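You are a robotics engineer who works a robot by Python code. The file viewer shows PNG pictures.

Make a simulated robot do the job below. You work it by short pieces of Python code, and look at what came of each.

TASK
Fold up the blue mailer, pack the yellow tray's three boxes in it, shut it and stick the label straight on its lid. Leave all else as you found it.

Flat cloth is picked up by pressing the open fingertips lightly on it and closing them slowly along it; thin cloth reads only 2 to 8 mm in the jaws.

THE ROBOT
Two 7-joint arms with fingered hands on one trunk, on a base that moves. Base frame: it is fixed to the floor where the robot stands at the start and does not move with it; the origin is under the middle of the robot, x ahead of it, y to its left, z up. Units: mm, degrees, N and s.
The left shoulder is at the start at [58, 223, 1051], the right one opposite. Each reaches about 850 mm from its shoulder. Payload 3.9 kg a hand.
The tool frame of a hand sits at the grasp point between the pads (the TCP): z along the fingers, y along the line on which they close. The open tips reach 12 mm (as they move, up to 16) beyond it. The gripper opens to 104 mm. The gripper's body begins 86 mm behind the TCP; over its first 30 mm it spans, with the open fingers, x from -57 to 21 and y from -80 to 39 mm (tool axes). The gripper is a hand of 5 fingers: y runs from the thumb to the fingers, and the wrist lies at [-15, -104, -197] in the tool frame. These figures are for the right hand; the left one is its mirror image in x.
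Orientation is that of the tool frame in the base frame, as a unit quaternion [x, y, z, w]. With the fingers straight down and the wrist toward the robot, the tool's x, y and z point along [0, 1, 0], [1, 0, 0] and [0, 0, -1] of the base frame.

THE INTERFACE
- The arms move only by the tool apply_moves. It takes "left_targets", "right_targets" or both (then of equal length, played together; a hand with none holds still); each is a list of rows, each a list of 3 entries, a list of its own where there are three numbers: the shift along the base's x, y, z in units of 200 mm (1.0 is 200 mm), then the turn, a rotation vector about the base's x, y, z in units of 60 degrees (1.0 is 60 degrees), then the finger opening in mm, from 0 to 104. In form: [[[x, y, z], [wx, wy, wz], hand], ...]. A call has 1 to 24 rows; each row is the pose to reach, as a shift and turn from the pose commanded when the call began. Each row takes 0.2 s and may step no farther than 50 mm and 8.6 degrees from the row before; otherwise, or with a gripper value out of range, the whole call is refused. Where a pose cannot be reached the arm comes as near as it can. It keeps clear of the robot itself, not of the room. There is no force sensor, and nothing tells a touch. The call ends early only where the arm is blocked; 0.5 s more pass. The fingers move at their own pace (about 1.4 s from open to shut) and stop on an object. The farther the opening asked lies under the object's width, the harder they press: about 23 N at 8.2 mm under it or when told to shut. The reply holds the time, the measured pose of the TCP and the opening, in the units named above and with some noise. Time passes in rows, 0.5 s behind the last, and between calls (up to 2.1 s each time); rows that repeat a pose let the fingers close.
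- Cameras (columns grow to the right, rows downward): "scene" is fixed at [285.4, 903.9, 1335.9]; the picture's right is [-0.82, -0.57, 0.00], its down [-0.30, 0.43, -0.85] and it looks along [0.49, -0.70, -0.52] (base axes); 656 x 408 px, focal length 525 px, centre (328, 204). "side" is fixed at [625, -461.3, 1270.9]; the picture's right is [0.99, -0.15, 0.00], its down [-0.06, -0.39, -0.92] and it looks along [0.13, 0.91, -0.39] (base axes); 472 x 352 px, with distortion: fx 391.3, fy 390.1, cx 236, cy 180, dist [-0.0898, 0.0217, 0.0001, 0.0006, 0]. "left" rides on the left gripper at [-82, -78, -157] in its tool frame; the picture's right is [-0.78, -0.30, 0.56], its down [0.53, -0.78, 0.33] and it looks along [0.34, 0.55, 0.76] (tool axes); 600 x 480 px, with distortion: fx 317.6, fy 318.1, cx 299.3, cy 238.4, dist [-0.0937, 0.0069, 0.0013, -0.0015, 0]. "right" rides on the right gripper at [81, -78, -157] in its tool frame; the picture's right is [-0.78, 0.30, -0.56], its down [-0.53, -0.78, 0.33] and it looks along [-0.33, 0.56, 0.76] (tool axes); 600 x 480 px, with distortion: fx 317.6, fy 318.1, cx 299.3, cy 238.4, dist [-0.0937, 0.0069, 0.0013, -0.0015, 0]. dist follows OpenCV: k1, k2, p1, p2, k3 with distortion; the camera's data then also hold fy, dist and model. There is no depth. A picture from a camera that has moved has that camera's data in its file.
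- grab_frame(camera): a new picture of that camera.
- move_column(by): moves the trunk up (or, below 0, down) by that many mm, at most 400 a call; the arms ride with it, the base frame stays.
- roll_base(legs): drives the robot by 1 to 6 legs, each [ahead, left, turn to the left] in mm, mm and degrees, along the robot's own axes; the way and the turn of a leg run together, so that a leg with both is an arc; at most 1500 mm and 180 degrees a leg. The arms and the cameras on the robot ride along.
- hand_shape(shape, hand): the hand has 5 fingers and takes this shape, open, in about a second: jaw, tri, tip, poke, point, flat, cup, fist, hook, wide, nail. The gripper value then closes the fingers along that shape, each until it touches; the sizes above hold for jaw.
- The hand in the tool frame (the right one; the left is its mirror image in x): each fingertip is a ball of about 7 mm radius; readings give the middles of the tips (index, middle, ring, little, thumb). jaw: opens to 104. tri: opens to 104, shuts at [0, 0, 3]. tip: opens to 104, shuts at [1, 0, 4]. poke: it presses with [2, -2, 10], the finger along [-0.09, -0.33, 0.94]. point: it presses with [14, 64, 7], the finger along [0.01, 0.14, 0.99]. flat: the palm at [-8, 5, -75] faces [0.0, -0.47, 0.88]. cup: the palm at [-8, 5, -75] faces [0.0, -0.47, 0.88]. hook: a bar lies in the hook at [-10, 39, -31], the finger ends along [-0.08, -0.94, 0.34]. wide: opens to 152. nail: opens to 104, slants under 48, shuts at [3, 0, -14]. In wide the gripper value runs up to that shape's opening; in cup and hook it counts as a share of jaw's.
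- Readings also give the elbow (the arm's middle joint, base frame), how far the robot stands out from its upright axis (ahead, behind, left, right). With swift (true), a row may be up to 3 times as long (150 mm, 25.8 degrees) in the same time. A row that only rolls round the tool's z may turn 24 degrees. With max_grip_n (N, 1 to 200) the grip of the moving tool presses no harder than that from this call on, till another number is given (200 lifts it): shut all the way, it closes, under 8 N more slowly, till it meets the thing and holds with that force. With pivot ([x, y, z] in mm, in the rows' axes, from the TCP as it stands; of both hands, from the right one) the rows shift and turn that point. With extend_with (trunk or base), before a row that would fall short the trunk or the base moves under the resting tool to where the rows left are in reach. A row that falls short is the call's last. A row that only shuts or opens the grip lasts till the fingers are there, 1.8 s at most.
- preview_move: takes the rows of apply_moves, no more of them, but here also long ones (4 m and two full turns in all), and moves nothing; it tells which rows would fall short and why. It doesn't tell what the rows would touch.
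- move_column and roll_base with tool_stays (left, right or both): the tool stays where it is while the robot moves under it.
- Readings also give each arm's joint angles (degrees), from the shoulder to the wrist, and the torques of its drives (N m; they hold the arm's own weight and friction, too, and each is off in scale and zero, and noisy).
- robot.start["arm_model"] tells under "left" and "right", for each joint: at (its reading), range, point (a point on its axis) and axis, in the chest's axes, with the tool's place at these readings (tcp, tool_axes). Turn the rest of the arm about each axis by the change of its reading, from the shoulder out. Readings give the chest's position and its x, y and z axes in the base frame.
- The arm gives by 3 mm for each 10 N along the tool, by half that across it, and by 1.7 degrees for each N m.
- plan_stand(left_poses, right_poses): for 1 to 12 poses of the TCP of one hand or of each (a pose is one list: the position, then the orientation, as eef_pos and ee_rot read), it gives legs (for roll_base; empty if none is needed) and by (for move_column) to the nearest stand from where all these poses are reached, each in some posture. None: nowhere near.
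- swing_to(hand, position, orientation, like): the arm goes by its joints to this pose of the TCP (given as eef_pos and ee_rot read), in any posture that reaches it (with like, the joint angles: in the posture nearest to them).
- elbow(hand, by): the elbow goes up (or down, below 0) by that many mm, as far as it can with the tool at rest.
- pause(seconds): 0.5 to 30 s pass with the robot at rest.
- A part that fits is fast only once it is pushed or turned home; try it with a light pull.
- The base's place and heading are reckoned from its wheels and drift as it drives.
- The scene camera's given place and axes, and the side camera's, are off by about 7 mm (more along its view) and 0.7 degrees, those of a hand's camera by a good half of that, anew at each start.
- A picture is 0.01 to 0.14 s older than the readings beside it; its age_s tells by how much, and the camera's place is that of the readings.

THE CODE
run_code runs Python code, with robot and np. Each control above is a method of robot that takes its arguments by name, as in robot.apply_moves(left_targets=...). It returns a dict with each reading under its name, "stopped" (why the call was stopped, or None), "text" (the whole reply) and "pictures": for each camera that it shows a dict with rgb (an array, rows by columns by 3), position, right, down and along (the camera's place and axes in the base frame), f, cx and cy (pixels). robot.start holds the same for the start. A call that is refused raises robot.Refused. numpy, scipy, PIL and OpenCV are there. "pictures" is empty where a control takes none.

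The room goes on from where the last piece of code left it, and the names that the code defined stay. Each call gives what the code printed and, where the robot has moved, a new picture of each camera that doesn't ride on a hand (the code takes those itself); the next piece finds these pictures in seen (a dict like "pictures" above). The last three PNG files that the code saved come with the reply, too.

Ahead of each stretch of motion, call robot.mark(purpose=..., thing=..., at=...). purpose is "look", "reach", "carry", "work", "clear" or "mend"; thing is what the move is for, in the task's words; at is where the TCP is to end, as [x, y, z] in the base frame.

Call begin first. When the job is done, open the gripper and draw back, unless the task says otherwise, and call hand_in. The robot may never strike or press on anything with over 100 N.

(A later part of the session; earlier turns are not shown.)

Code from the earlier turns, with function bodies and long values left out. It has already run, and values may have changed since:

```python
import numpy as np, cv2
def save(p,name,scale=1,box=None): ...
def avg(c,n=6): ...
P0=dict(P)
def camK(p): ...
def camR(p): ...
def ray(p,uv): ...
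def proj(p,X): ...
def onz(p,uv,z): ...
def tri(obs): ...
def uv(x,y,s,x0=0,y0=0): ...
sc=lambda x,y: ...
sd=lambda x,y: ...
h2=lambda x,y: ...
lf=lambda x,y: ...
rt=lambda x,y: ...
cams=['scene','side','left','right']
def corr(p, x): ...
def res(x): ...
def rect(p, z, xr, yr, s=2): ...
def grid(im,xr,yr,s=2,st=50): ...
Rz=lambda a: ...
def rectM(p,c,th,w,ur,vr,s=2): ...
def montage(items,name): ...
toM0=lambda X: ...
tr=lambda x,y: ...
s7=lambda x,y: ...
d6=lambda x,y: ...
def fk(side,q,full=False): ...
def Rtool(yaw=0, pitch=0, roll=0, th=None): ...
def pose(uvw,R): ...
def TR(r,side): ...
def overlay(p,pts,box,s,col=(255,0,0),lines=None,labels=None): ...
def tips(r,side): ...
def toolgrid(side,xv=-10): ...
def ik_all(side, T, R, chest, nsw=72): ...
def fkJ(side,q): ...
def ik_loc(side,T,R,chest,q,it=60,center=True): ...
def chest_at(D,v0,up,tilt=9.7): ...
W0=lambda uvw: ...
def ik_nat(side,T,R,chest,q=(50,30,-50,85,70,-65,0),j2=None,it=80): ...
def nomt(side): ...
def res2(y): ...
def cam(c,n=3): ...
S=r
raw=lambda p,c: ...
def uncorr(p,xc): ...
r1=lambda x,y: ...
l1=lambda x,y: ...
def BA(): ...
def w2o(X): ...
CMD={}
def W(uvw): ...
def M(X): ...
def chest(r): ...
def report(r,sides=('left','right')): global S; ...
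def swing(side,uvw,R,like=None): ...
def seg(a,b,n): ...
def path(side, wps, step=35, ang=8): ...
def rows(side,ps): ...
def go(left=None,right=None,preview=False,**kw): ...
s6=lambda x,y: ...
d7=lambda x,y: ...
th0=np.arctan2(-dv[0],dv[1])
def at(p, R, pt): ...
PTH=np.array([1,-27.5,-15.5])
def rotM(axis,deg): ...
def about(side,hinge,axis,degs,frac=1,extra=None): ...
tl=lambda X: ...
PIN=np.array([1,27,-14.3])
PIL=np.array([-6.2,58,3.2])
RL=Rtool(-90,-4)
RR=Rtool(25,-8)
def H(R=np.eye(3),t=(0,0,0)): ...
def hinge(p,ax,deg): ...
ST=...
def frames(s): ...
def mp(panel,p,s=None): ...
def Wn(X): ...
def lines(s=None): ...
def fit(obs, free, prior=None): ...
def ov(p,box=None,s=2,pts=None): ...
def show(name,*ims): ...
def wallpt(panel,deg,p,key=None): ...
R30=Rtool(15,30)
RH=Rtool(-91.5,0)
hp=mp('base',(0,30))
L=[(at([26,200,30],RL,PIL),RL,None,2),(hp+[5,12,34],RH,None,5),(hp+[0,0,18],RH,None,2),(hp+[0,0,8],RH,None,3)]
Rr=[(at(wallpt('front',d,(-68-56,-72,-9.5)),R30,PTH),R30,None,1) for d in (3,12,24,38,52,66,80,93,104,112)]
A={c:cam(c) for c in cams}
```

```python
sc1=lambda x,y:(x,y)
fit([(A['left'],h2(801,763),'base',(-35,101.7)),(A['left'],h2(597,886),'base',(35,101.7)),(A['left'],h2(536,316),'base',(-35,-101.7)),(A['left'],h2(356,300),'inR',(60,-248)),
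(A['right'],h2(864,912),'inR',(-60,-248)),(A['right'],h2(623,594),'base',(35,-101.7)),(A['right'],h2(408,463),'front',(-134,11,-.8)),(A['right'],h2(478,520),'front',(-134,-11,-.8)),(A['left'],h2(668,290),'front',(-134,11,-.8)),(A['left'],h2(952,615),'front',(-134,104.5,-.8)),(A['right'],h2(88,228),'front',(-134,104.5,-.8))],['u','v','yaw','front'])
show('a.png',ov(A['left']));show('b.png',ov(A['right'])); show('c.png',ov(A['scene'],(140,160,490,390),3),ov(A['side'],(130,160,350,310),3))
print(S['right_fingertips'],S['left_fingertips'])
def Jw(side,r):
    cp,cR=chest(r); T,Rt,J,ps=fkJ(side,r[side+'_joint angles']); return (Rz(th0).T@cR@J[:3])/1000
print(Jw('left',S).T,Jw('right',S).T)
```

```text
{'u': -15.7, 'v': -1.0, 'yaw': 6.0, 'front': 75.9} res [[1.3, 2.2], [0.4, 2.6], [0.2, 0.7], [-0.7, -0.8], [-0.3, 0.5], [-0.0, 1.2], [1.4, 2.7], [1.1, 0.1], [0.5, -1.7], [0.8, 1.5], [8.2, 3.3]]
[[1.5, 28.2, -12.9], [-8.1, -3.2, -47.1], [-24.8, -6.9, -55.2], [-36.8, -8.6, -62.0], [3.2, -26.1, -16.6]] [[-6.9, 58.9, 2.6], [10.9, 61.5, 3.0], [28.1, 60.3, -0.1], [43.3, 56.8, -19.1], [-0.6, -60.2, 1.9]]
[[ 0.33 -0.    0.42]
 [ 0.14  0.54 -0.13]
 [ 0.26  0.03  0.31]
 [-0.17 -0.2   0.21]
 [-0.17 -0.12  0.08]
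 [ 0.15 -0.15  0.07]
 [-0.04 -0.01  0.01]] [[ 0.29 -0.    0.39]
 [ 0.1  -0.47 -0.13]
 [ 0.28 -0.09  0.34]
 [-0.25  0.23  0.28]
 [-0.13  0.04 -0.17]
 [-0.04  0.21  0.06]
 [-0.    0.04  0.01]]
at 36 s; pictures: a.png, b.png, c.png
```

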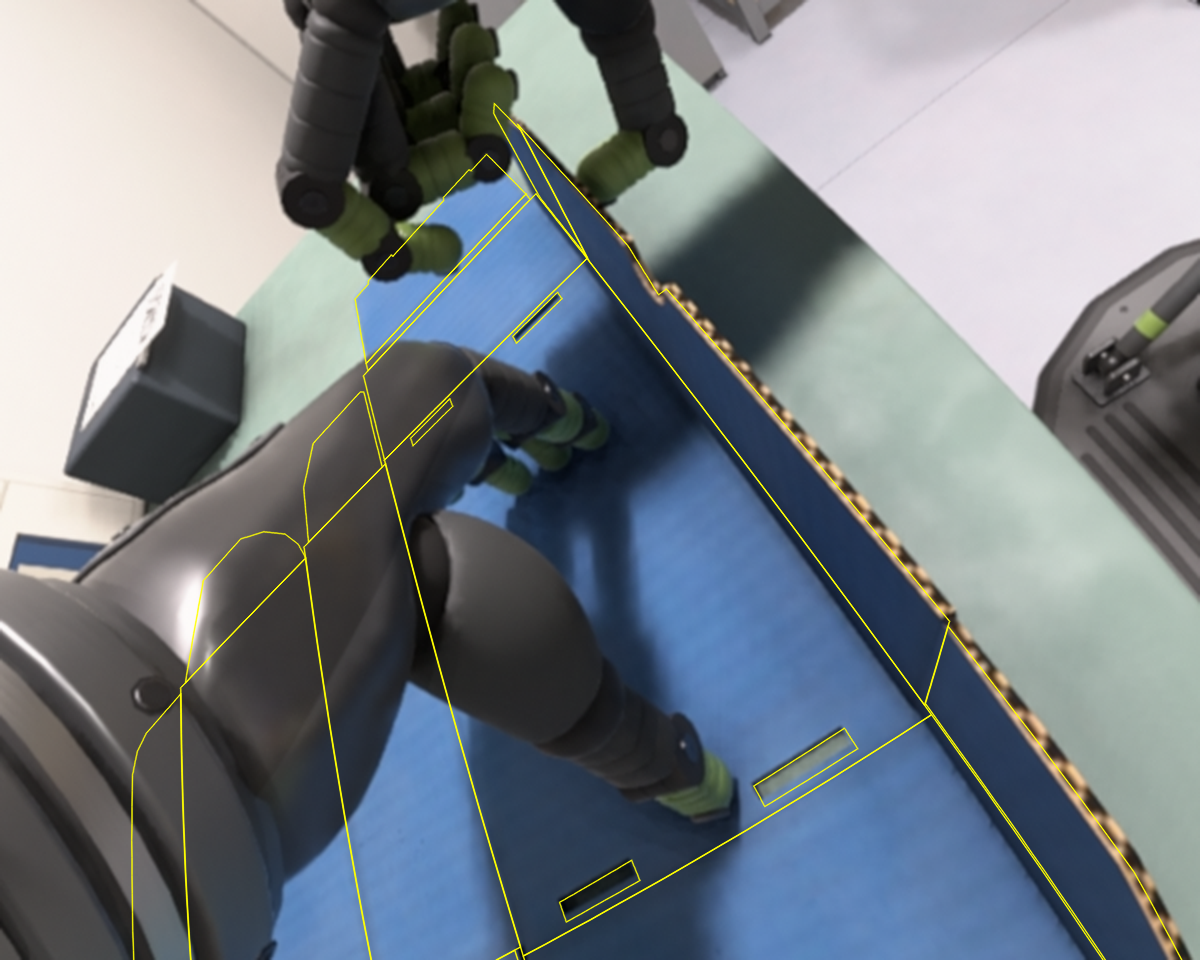

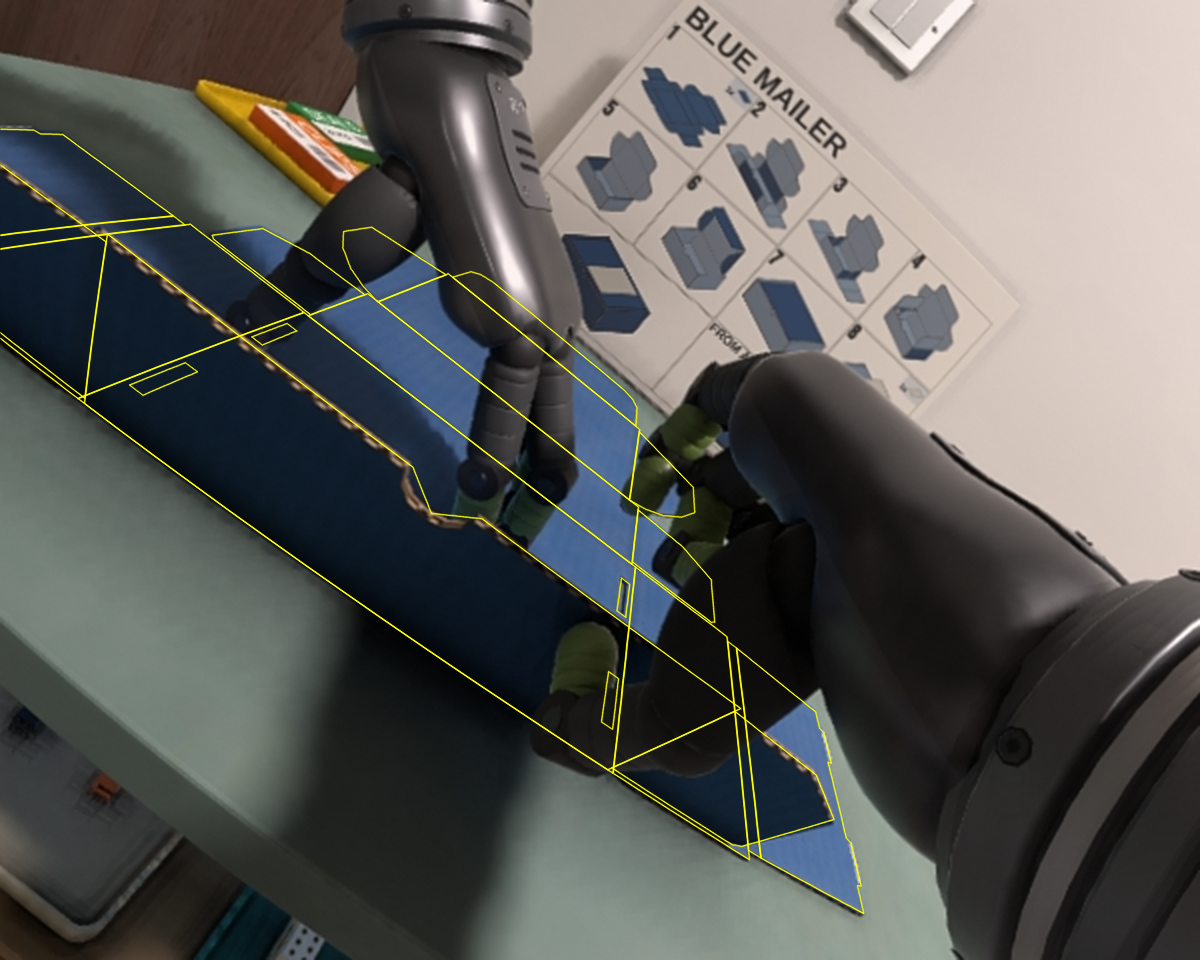

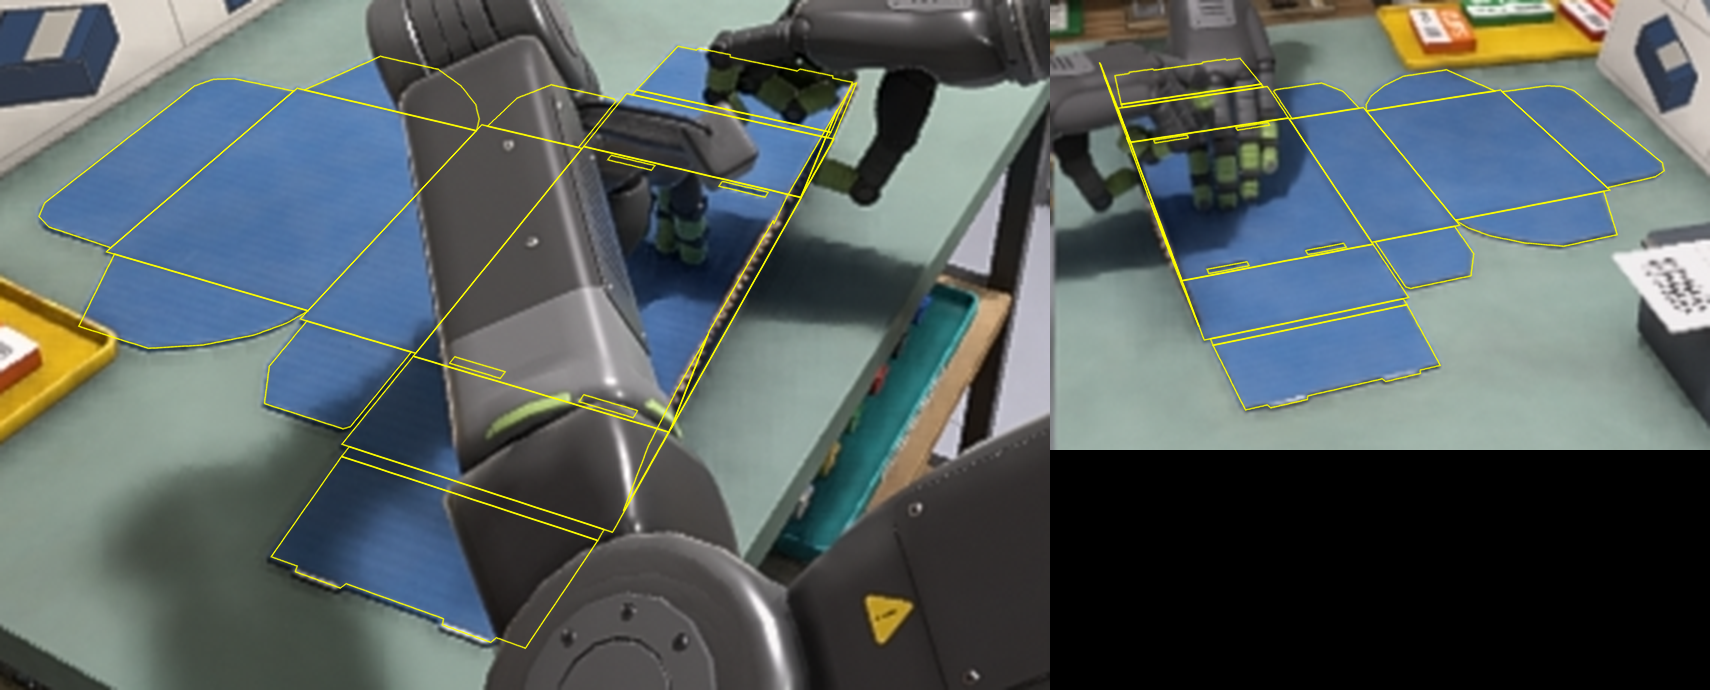

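```python
Rr=[(at(wallpt('front',d,(-68-56,-55,-9.5)),R30,PTH),R30,None,1) for d in (68,56,43,32,27)]
print(M(CMD['right'][0]),[w[0] for w in Rr])
robot.mark(purpose='mend',thing='blue mailer, front wall',at=W(Rr[-1][0]).tolist())
go(right=Rr)
A={c:cam(c) for c in cams}
show('a.png',ov(A['left']));show('b.png',ov(A['right'])); show('c.png',overlay(A['scene'],None,(0,200,220,350),4),overlay(P0['scene'],None,(0,200,220,350),4))
```

```text
[-69.3  -59.96  55.81] [array([-76.39, -58.73,  48.69]), array([-85.74, -59.71,  41.44]), array([-93.94, -60.58,  31.57]), array([-99.  , -61.11,  21.95]), array([-100.68,  -61.29,   17.29])]
left tcp [-39.41  31.55  10.81] err [ 2.24 -1.83  2.81] 0.9deg g 101.7 q [ 50.  26. -53.  91.  77. -75. -43.] tq [13.48, 2.0, 3.5, 2.5, -0.05, -0.53, -0.24]
   tips [[-47.8, -27.2, 9.1], [-30.2, -28.7, 8.2], [-12.8, -29.4, 12.0], [2.4, -26.0, 31.0], [-38.3, 91.1, 9.1]]
right tcp [-100.92  -62.25   17.71] err [-0.24 -0.96  0.42] 0.3deg g 40.7 q [ 34.  42. -80. 132. -26. -72.  77.] tq [8.06, 3.95, 3.58, 7.1, -0.91, 0.2, 0.17]
   tips [[-83.9, -56.1, 43.0], [-124.1, -77.0, 56.9], [-126.7, -95.1, 62.1], [-128.2, -107.9, 67.1], [-131.8, -68.4, 16.7]]
  >> right joints allow a turn about the tool's z of: [90.0, -100.0]
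at 37 s; pictures: scene, side, a.png, b.png, c.png
```

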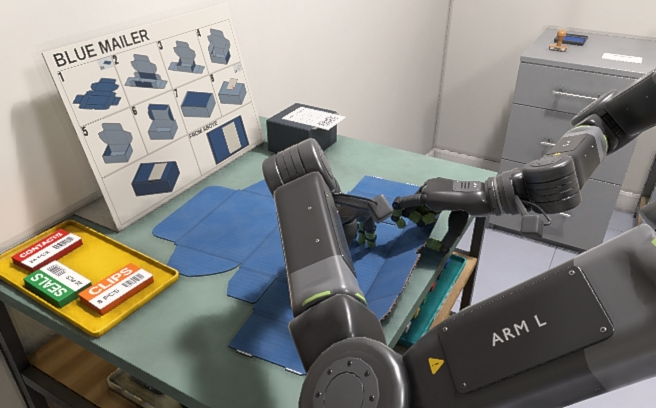

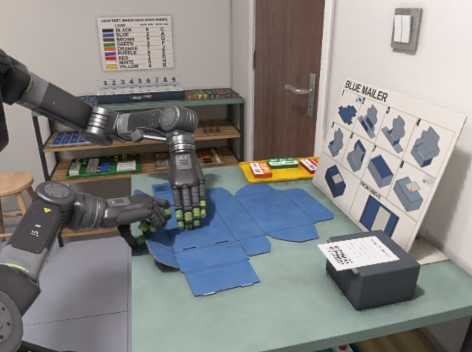

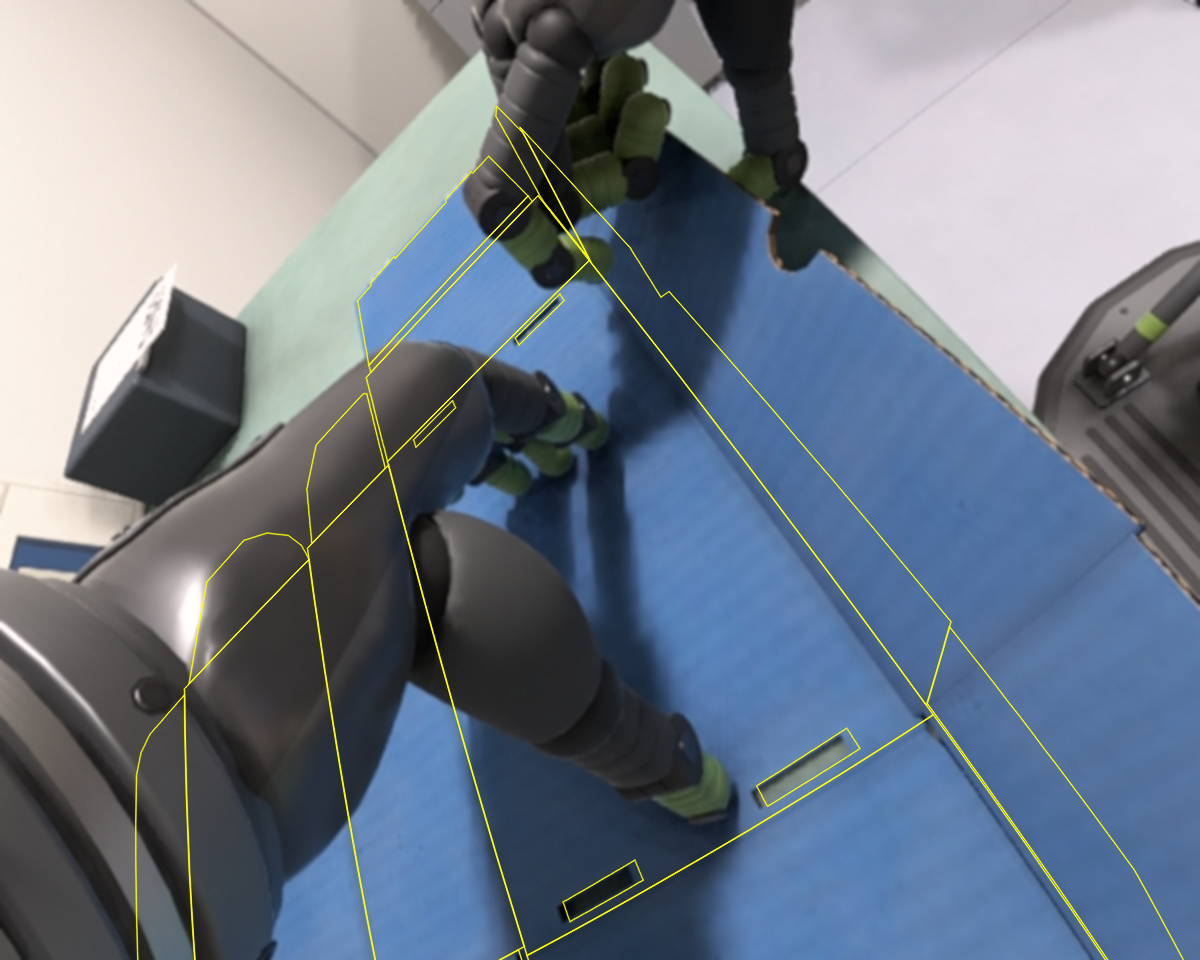

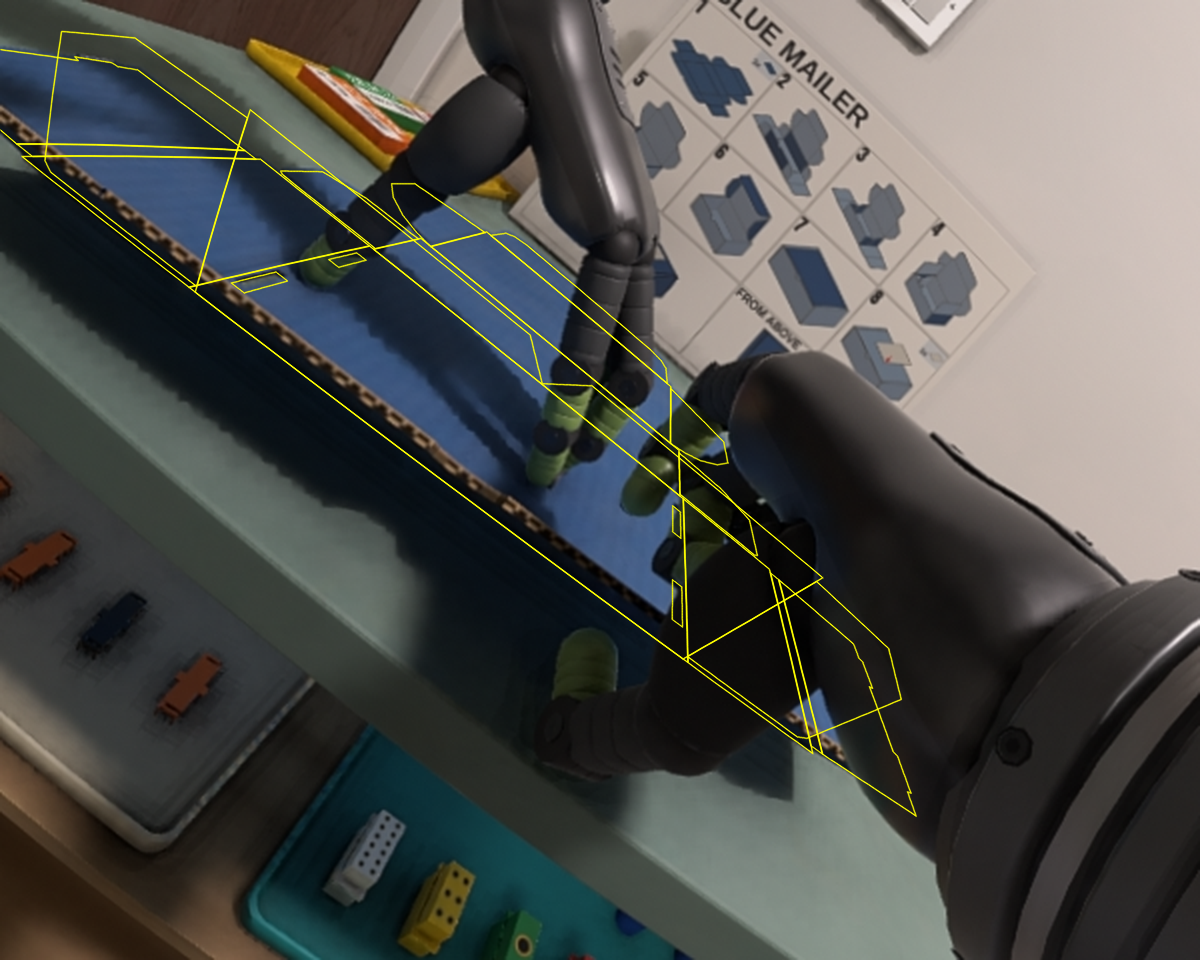

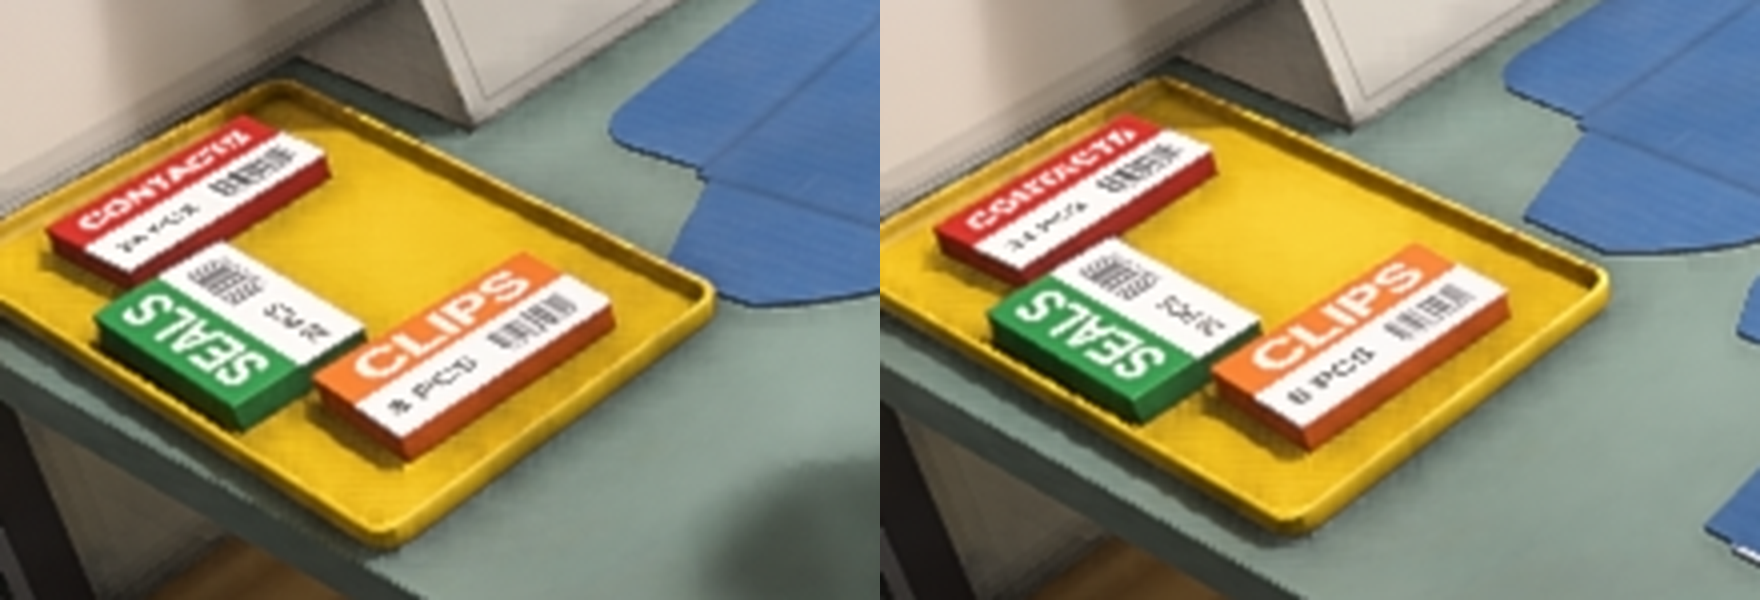

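```python
fit([(A['left'],h2(801,765),'base',(-35,101.7)),(A['left'],h2(597,888),'base',(35,101.7)),(A['left'],h2(536,317),'base',(-35,-101.7)),(A['left'],h2(356,301),'inR',(60,-248)),
(A['left'],h2(822,250),'front',(-134,11,0)),(A['left'],h2(772,210),'front',(-134,-11,0)),(A['left'],h2(1140,525),'front',(-134,104.5,0))],['u','v','yaw','front'])
show('a.png',ov(A['left'],s=1.5),ov(A['right'],s=1.5))
print(S['right_fingertips'])
Fi=np.linalg.inv(frames(ST)['front']); print((Fi@np.r_[M(tips(S,'right')[4]),1])[:3])
A2=cam('right',8); montage([(A2,(60,80,260,260),6)],'b.png')
```

```text
{'u': -14.8, 'v': -1.4, 'yaw': 5.7, 'front': 36.9} res [[-0.0, 2.1], [-0.2, 1.3], [1.1, 1.1], [0.8, -1.1], [-0.2, -0.9], [0.9, -0.0], [-1.2, -1.5]]
[[1.5, 28.2, -12.9], [-8.1, -3.2, -47.1], [-24.8, -6.9, -55.2], [-36.8, -8.6, -62.0], [2.2, -27.7, -14.8]]
[-122.06  -55.13  -19.66]
at 37 s; pictures: a.png, b.png
```

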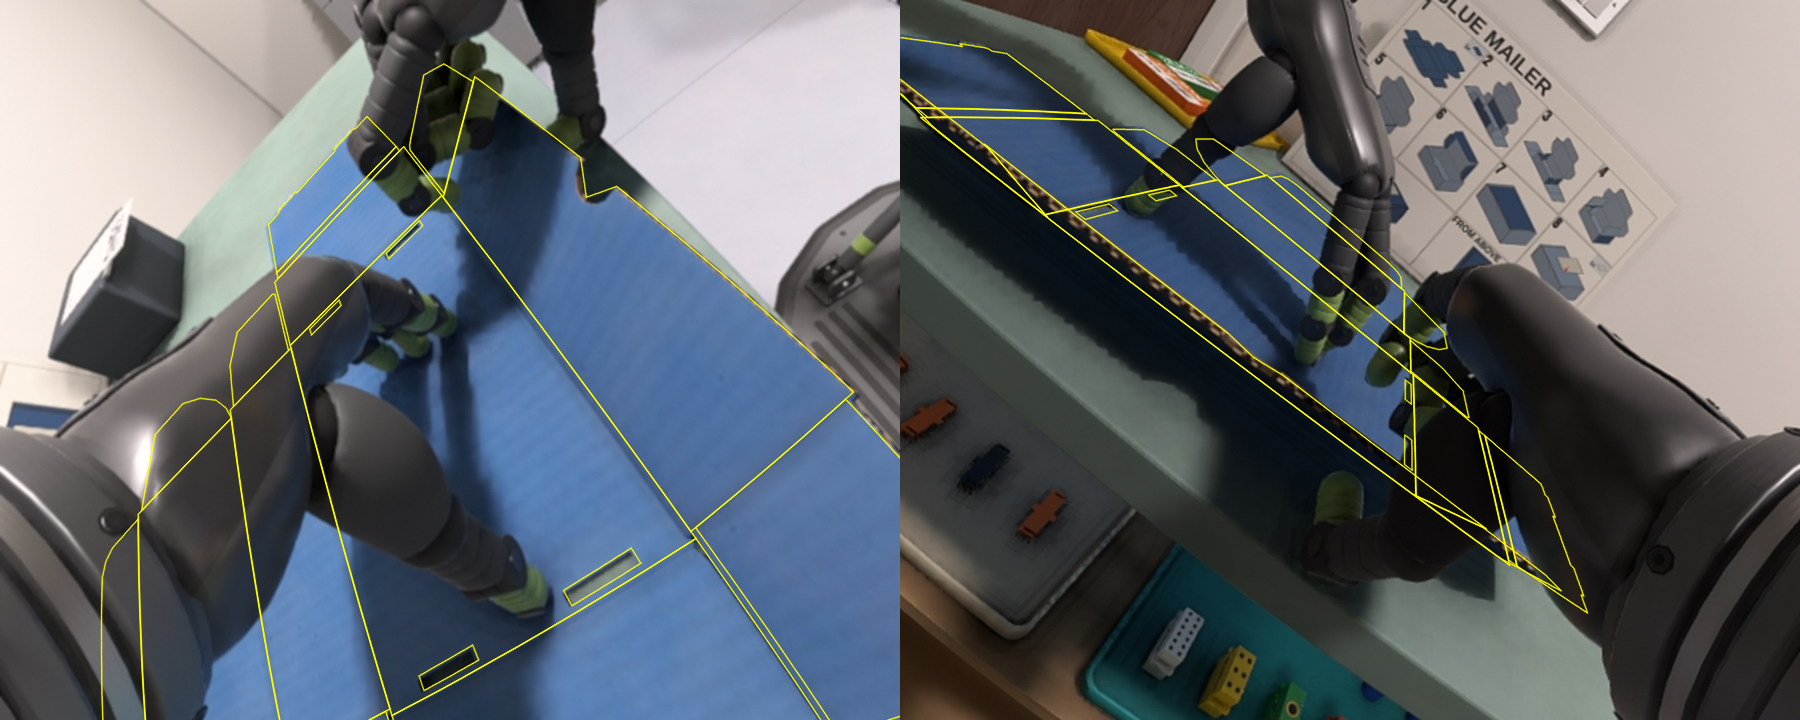

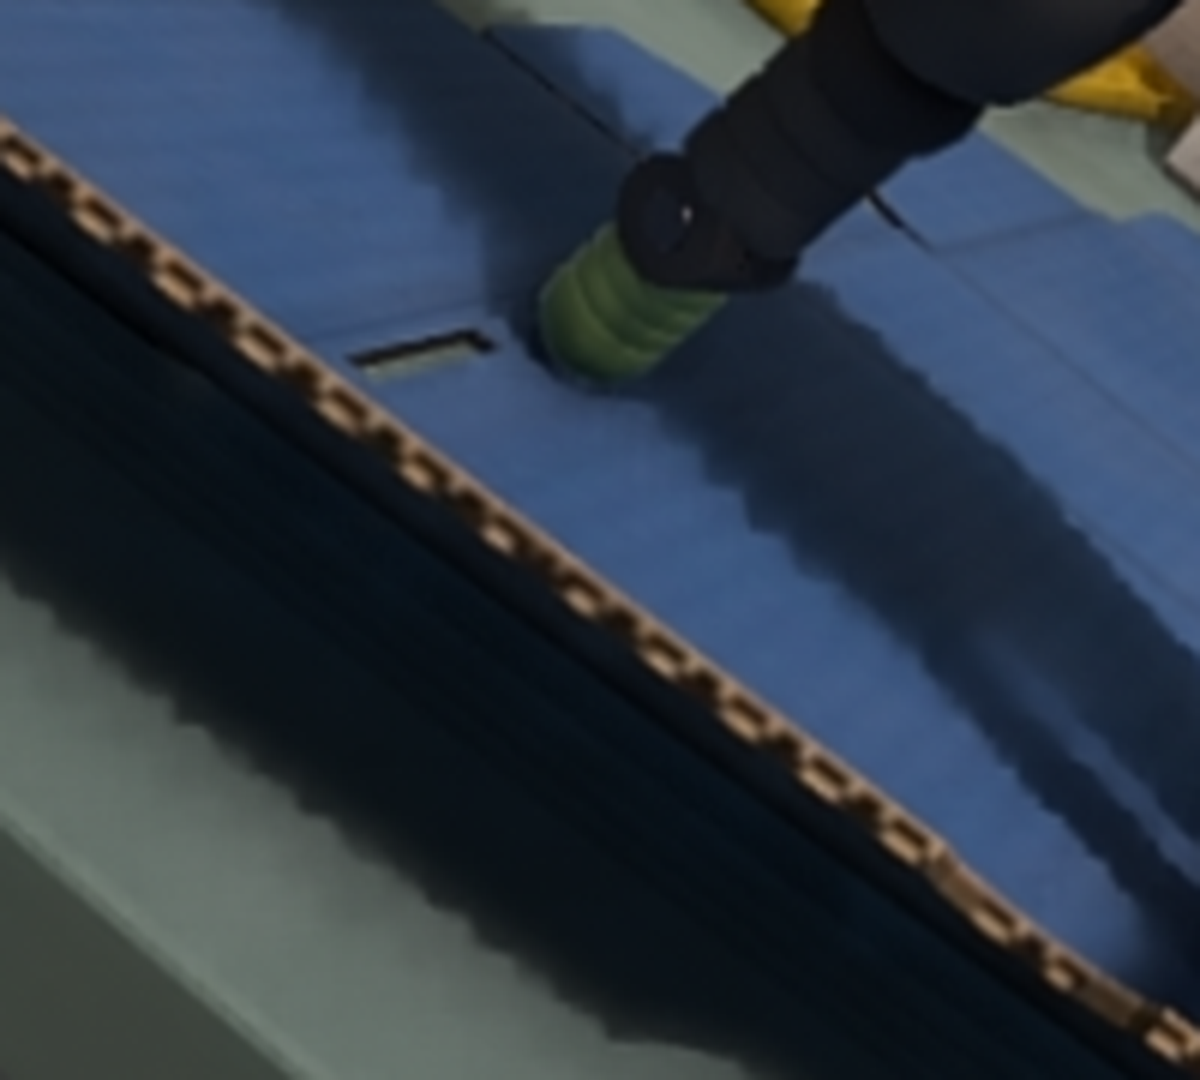

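```python
RH=Rtool(-90+ST['yaw'],-1.5); hp=mp('base',(27,30))
pL=M(CMD['left'][0])
L=[(pL+[0,0,14],None,None,2),(hp+[0,0,19],RH,None,3),(hp+[0,0,3],RH,None,4)]
Ra=Rtool(12,30)
Rr=[(at(wallpt('front',28,(-68-56,-80,-9.5)),Ra,PTH),Ra,None,5)]
robot.mark(purpose='mend',thing='blue mailer, hold its floor',at=W(L[-1][0]).tolist())
go(left=L,right=Rr)
Rr=[]
for d in (38,50,62,74,86,98,109,119,127,133):
    Rk=Rtool(12,30-15*max(0,d-70)/63); Rr.append((at(wallpt('front',d,(-68-56,-80,-9.5)),Rk,PTH),Rk,None,1))
if not S['stopped']:
    robot.mark(purpose='work',thing='blue mailer, front wall',at=W(Rr[-1][0]).tolist())
    go(right=Rr)
A={c:cam(c) for c in cams}
ST['front']=130
show('a.png',ov(A['left']));show('b.png',ov(A['right']))
```

```text
left tcp [11.15 30.14 11.01] err [ 2.04 -0.99  8.01] 2.1deg g 101.4 q [ 53.  22. -52.  82.  74. -73. -42.] tq [9.64, 0.74, 0.72, 0.93, -0.52, -0.45, -0.2]
   tips [[10.5, -29.2, 8.7], [27.9, -25.8, 7.6], [45.4, -26.9, 11.9], [59.9, -21.7, 31.1], [4.6, 90.3, 8.6]]
right tcp [-97.05 -87.47  18.11] err [ 0.06 -0.01 -0.12] 0.1deg g 40.5 q [ 34.  45. -79. 133. -26. -73.  79.] tq [8.73, 5.0, 4.05, 6.02, -0.92, 0.3, 0.18]
   tips [[-79.8, -82.2, 43.4], [-121.1, -100.8, 57.3], [-124.7, -118.6, 62.5], [-127.0, -131.3, 67.6], [-128.4, -93.7, 17.0]]
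  >> left joints allow a turn about the tool's z of: [90.0, -130.0]
  >> right joints allow a turn about the tool's z of: [100.0, -100.0]
left tcp [13.14 28.77  9.51] err [ 4.03 -2.36  6.51] 2.2deg g 102.0 q [ 53.  22. -52.  82.  74. -72. -42.] tq [10.21, 0.77, 0.16, 0.92, -0.37, -1.31, -0.24]
   tips [[12.6, -30.5, 7.4], [32.1, -31.4, 6.6], [47.5, -28.2, 10.5], [62.0, -22.9, 29.7], [6.5, 88.9, 6.9]]
right tcp [-13.53 -78.95  42.21] err [-0.18  0.3   2.63] 0.5deg g 40.5 q [ 52.  39. -72. 120.  12. -73.  66.] tq [13.77, 2.78, 6.59, 3.99, -1.32, 0.27, 0.25]
   tips [[9.4, -72.4, 62.1], [-27.0, -90.1, 86.8], [-29.0, -107.6, 93.7], [-29.8, -120.1, 99.8], [-43.4, -83.4, 50.1]]
  >> right joints allow a turn about the tool's z of: [80.0, -240.0]
at 43 s; pictures: scene, side, a.png, b.png
```

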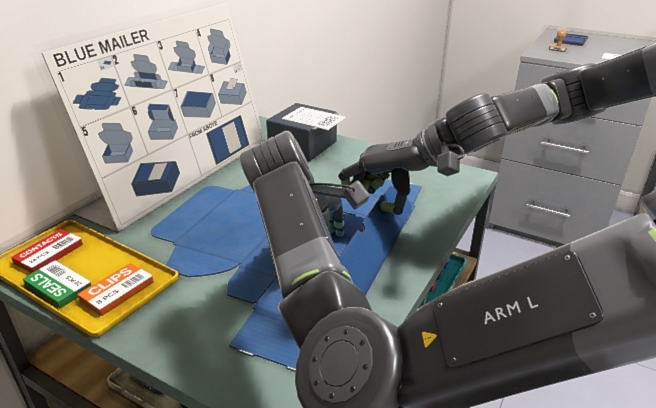

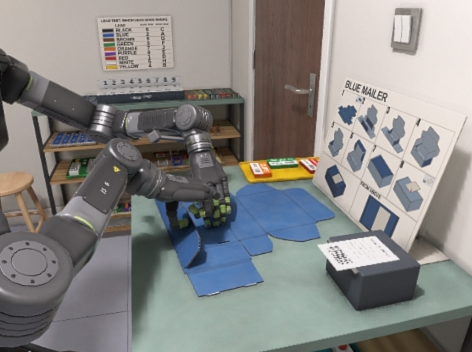

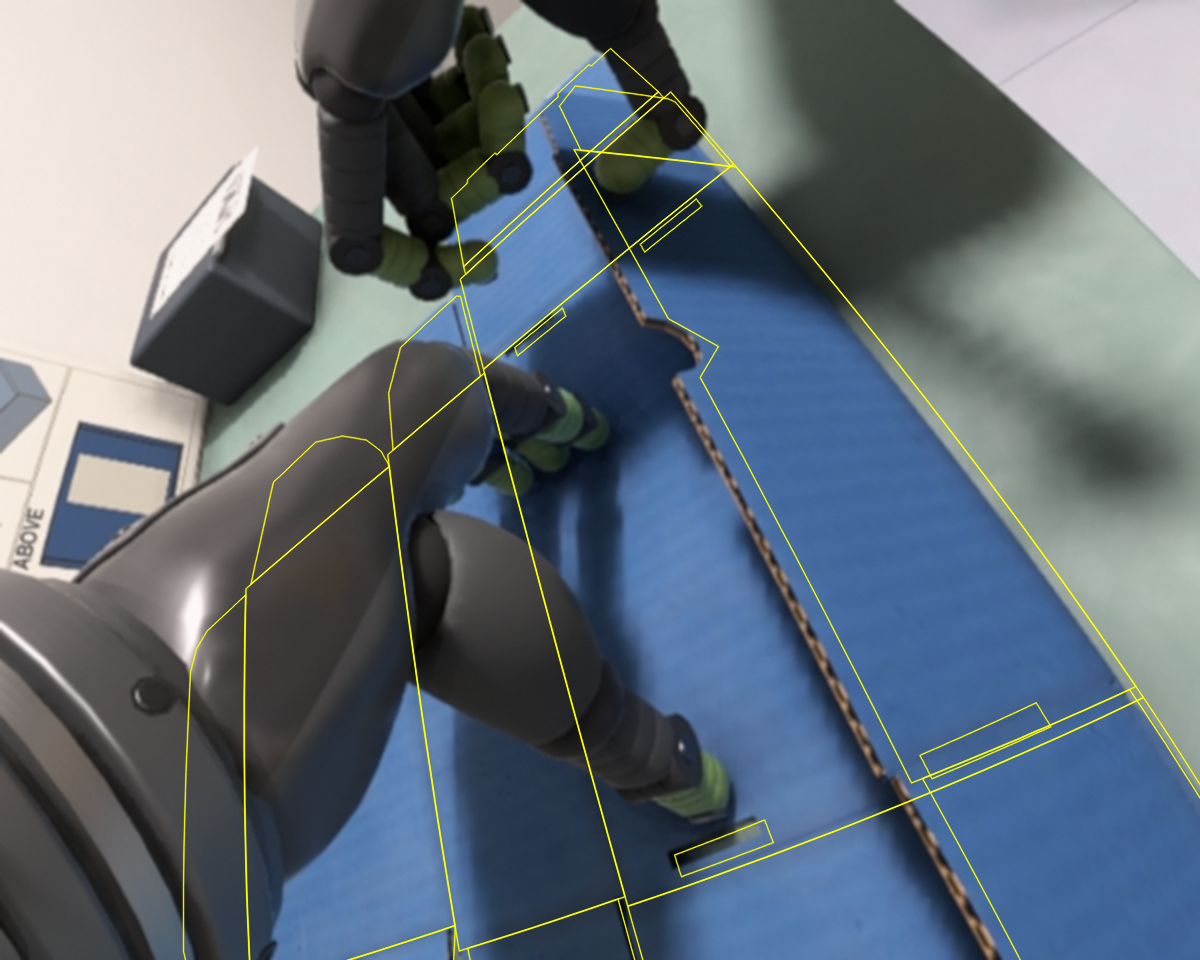

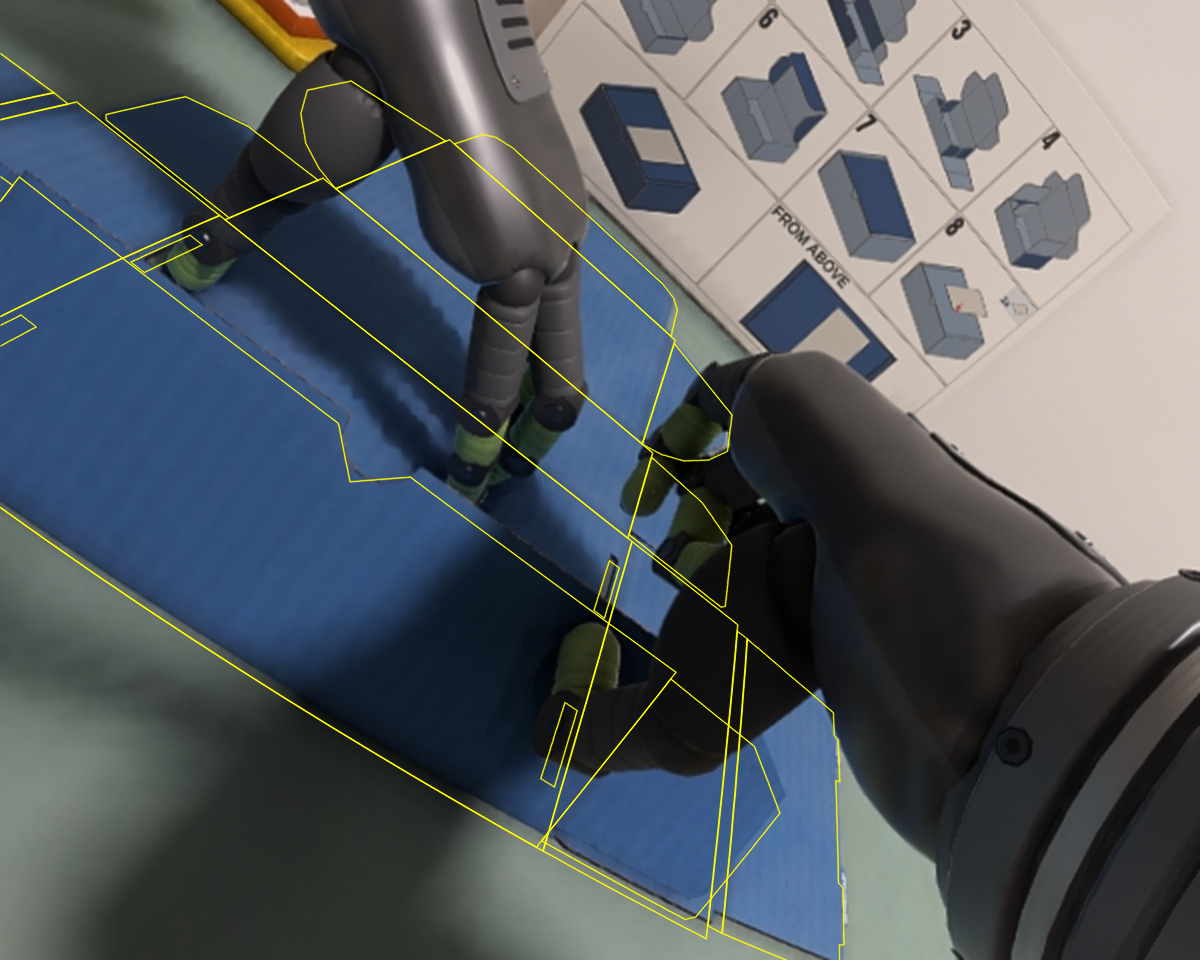

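```python
fit([(A['left'],h2(717,843),'base',(35,101.7)),(A['left'],h2(534,331),'base',(35,-101.7)),(A['right'],h2(610,584),'base',(35,-101.7)),(A['left'],h2(621,903),'base',(68,107)),
(A['left'],h2(676,378),'front',(-134,11,0)),(A['left'],h2(641,320),'front',(-134,-11,0)),(A['left'],h2(881,777),'front',(-134,104.5,0)),(A['left'],h2(555,158),'front',(-134,-104.5,0)),(A['right'],h2(418,467),'front',(-134,-11,-2)),(A['right'],h2(27,171),'front',(-134,104.5,-2))],['u','v','yaw','front'])
Rk=Rtool(12,15)
Rr=[(at(wallpt('front',d,(-68-56,-80,-9.5)),Rk,PTH),Rk,None,1) for d in (122,105,86,68)]
robot.mark(purpose='clear',thing='blue mailer, front wall',at=W(Rr[-1][0]).tolist())
go(right=Rr)
A={c:cam(c) for c in cams}
ST['front']=90
show('a.png',ov(A['left']));show('b.png',ov(A['right']))
```

```text
{'u': -10.7, 'v': -2.9, 'yaw': 6.3, 'front': 130.3} res [[-3.5, 1.4], [-2.0, 2.7], [1.0, -1.4], [-1.6, 0.4], [3.5, 1.4], [5.5, 1.6], [3.1, -0.3], [3.0, -0.6], [2.8, 3.1], [2.7, 2.9]]
left tcp [12.59 28.21 10.31] err [ 3.48 -2.92  7.31] 2.5deg g 102.0 q [ 53.  21. -52.  82.  74. -72. -42.] tq [10.07, 2.59, 0.02, 0.75, -0.59, -2.08, -0.26]
   tips [[12.3, -31.1, 8.4], [29.8, -30.1, 7.3], [47.2, -28.6, 11.6], [61.6, -23.2, 30.7], [5.7, 88.3, 7.5]]
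right tcp [-68.92 -88.27  42.71] err [ 0.17 -0.55  2.2 ] 0.3deg g 40.9 q [ 47.  42. -72. 131.   8. -79.  69.] tq [11.12, 3.25, 5.04, 4.94, -0.89, 0.36, 0.07]
   tips [[-45.8, -81.9, 62.4], [-82.0, -99.6, 87.4], [-84.0, -117.1, 94.2], [-84.8, -129.6, 100.3], [-99.5, -93.3, 50.7]]
  >> right joints allow a turn about the tool's z of: [70.0, -270.0]
at 44 s; pictures: scene, side, a.png, b.png
```

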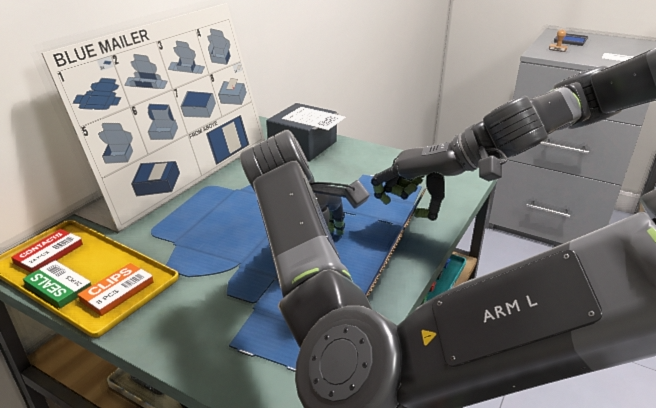

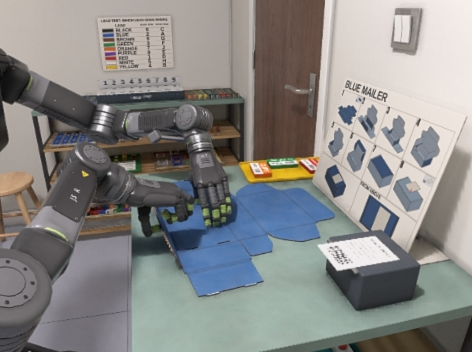

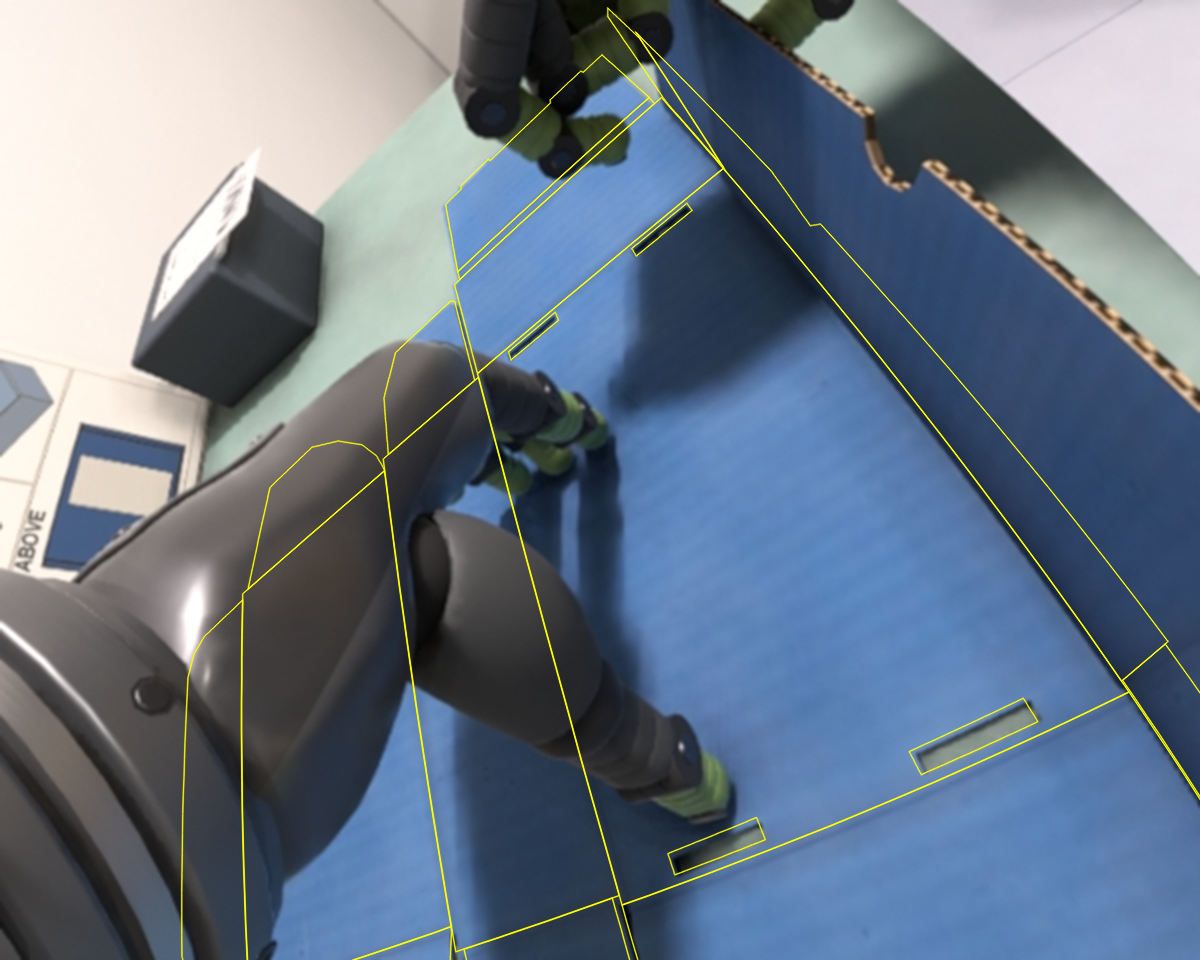

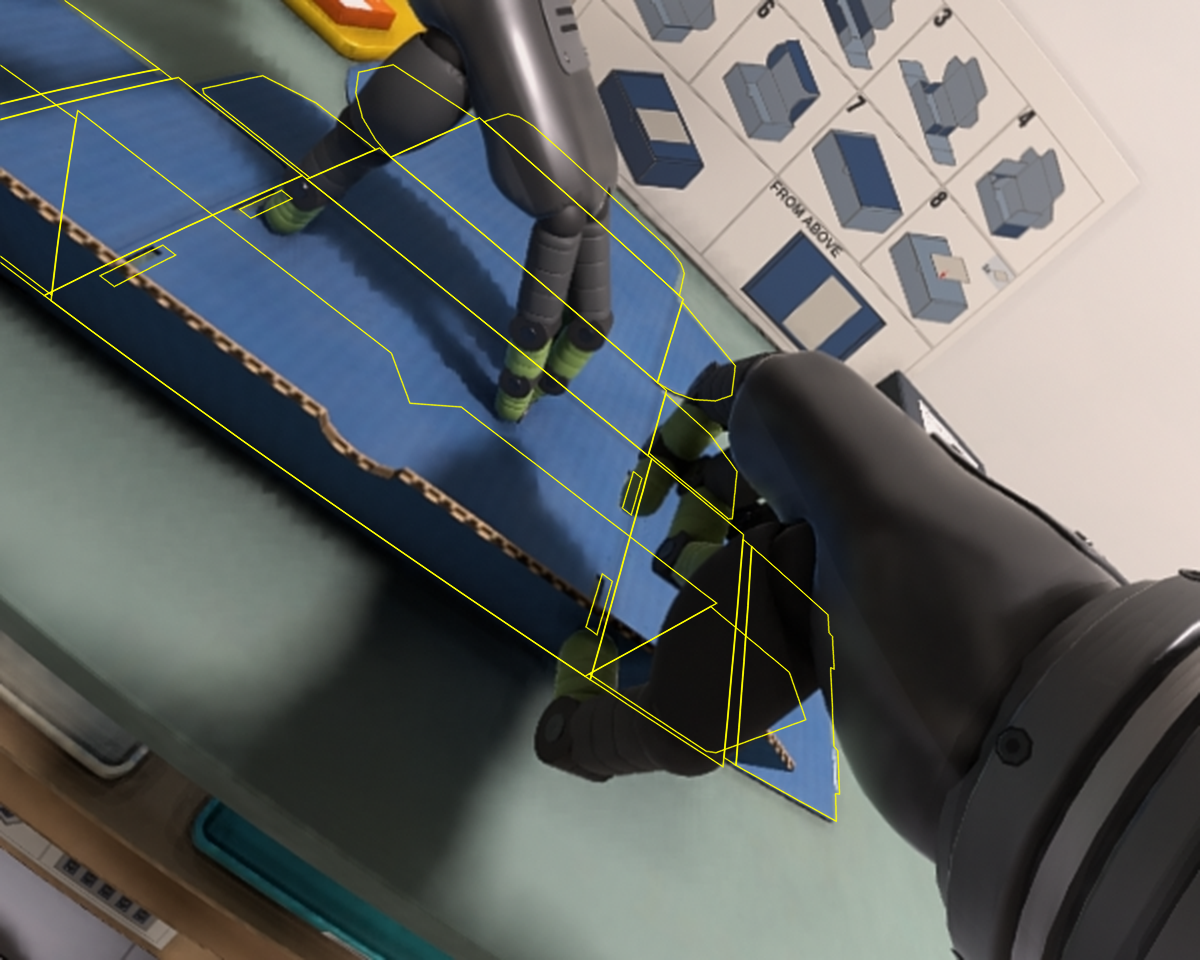

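```python
fit([(A['left'],h2(717,845),'base',(35,101.7)),(A['left'],h2(533,335),'base',(35,-101.7)),(A['left'],h2(662,229),'base',(-35,-101.7)),(A['left'],h2(974,735),'base',(-35,101.7)),(A['right'],h2(837,821),'inR',(-60,-248)),
(A['left'],h2(926,165),'front',(-134,11,0)),(A['left'],h2(866,116),'front',(-134,-11,0)),(A['right'],h2(400,472),'front',(-134,-11,-1)),(A['right'],h2(324,412),'front',(-134,11,-1)),(A['right'],h2(792,769),'earRF',(-116.5,-166.7,-1))],['u','v','yaw','front'])
Fi=np.linalg.inv(frames(ST)['front']); print((Fi@np.r_[M(tips(S,'right')[4]),1])[:3])
montage([(A['left'],(330,0,450,60),6),(A['scene'],(370,170,460,250),7)],'b.png')
```

```text
{'u': -11.3, 'v': -2.4, 'yaw': 6.2, 'front': 69.5} res [[-0.2, 1.5], [0.4, 0.4], [0.3, 0.1], [0.2, 1.7], [-1.0, 0.4], [0.7, -0.1], [1.1, 0.2], [4.3, -0.4], [2.9, 0.8], [1.9, 1.1]]
[-125.79  -80.88   -9.87]
at 44 s; pictures: b.png
```

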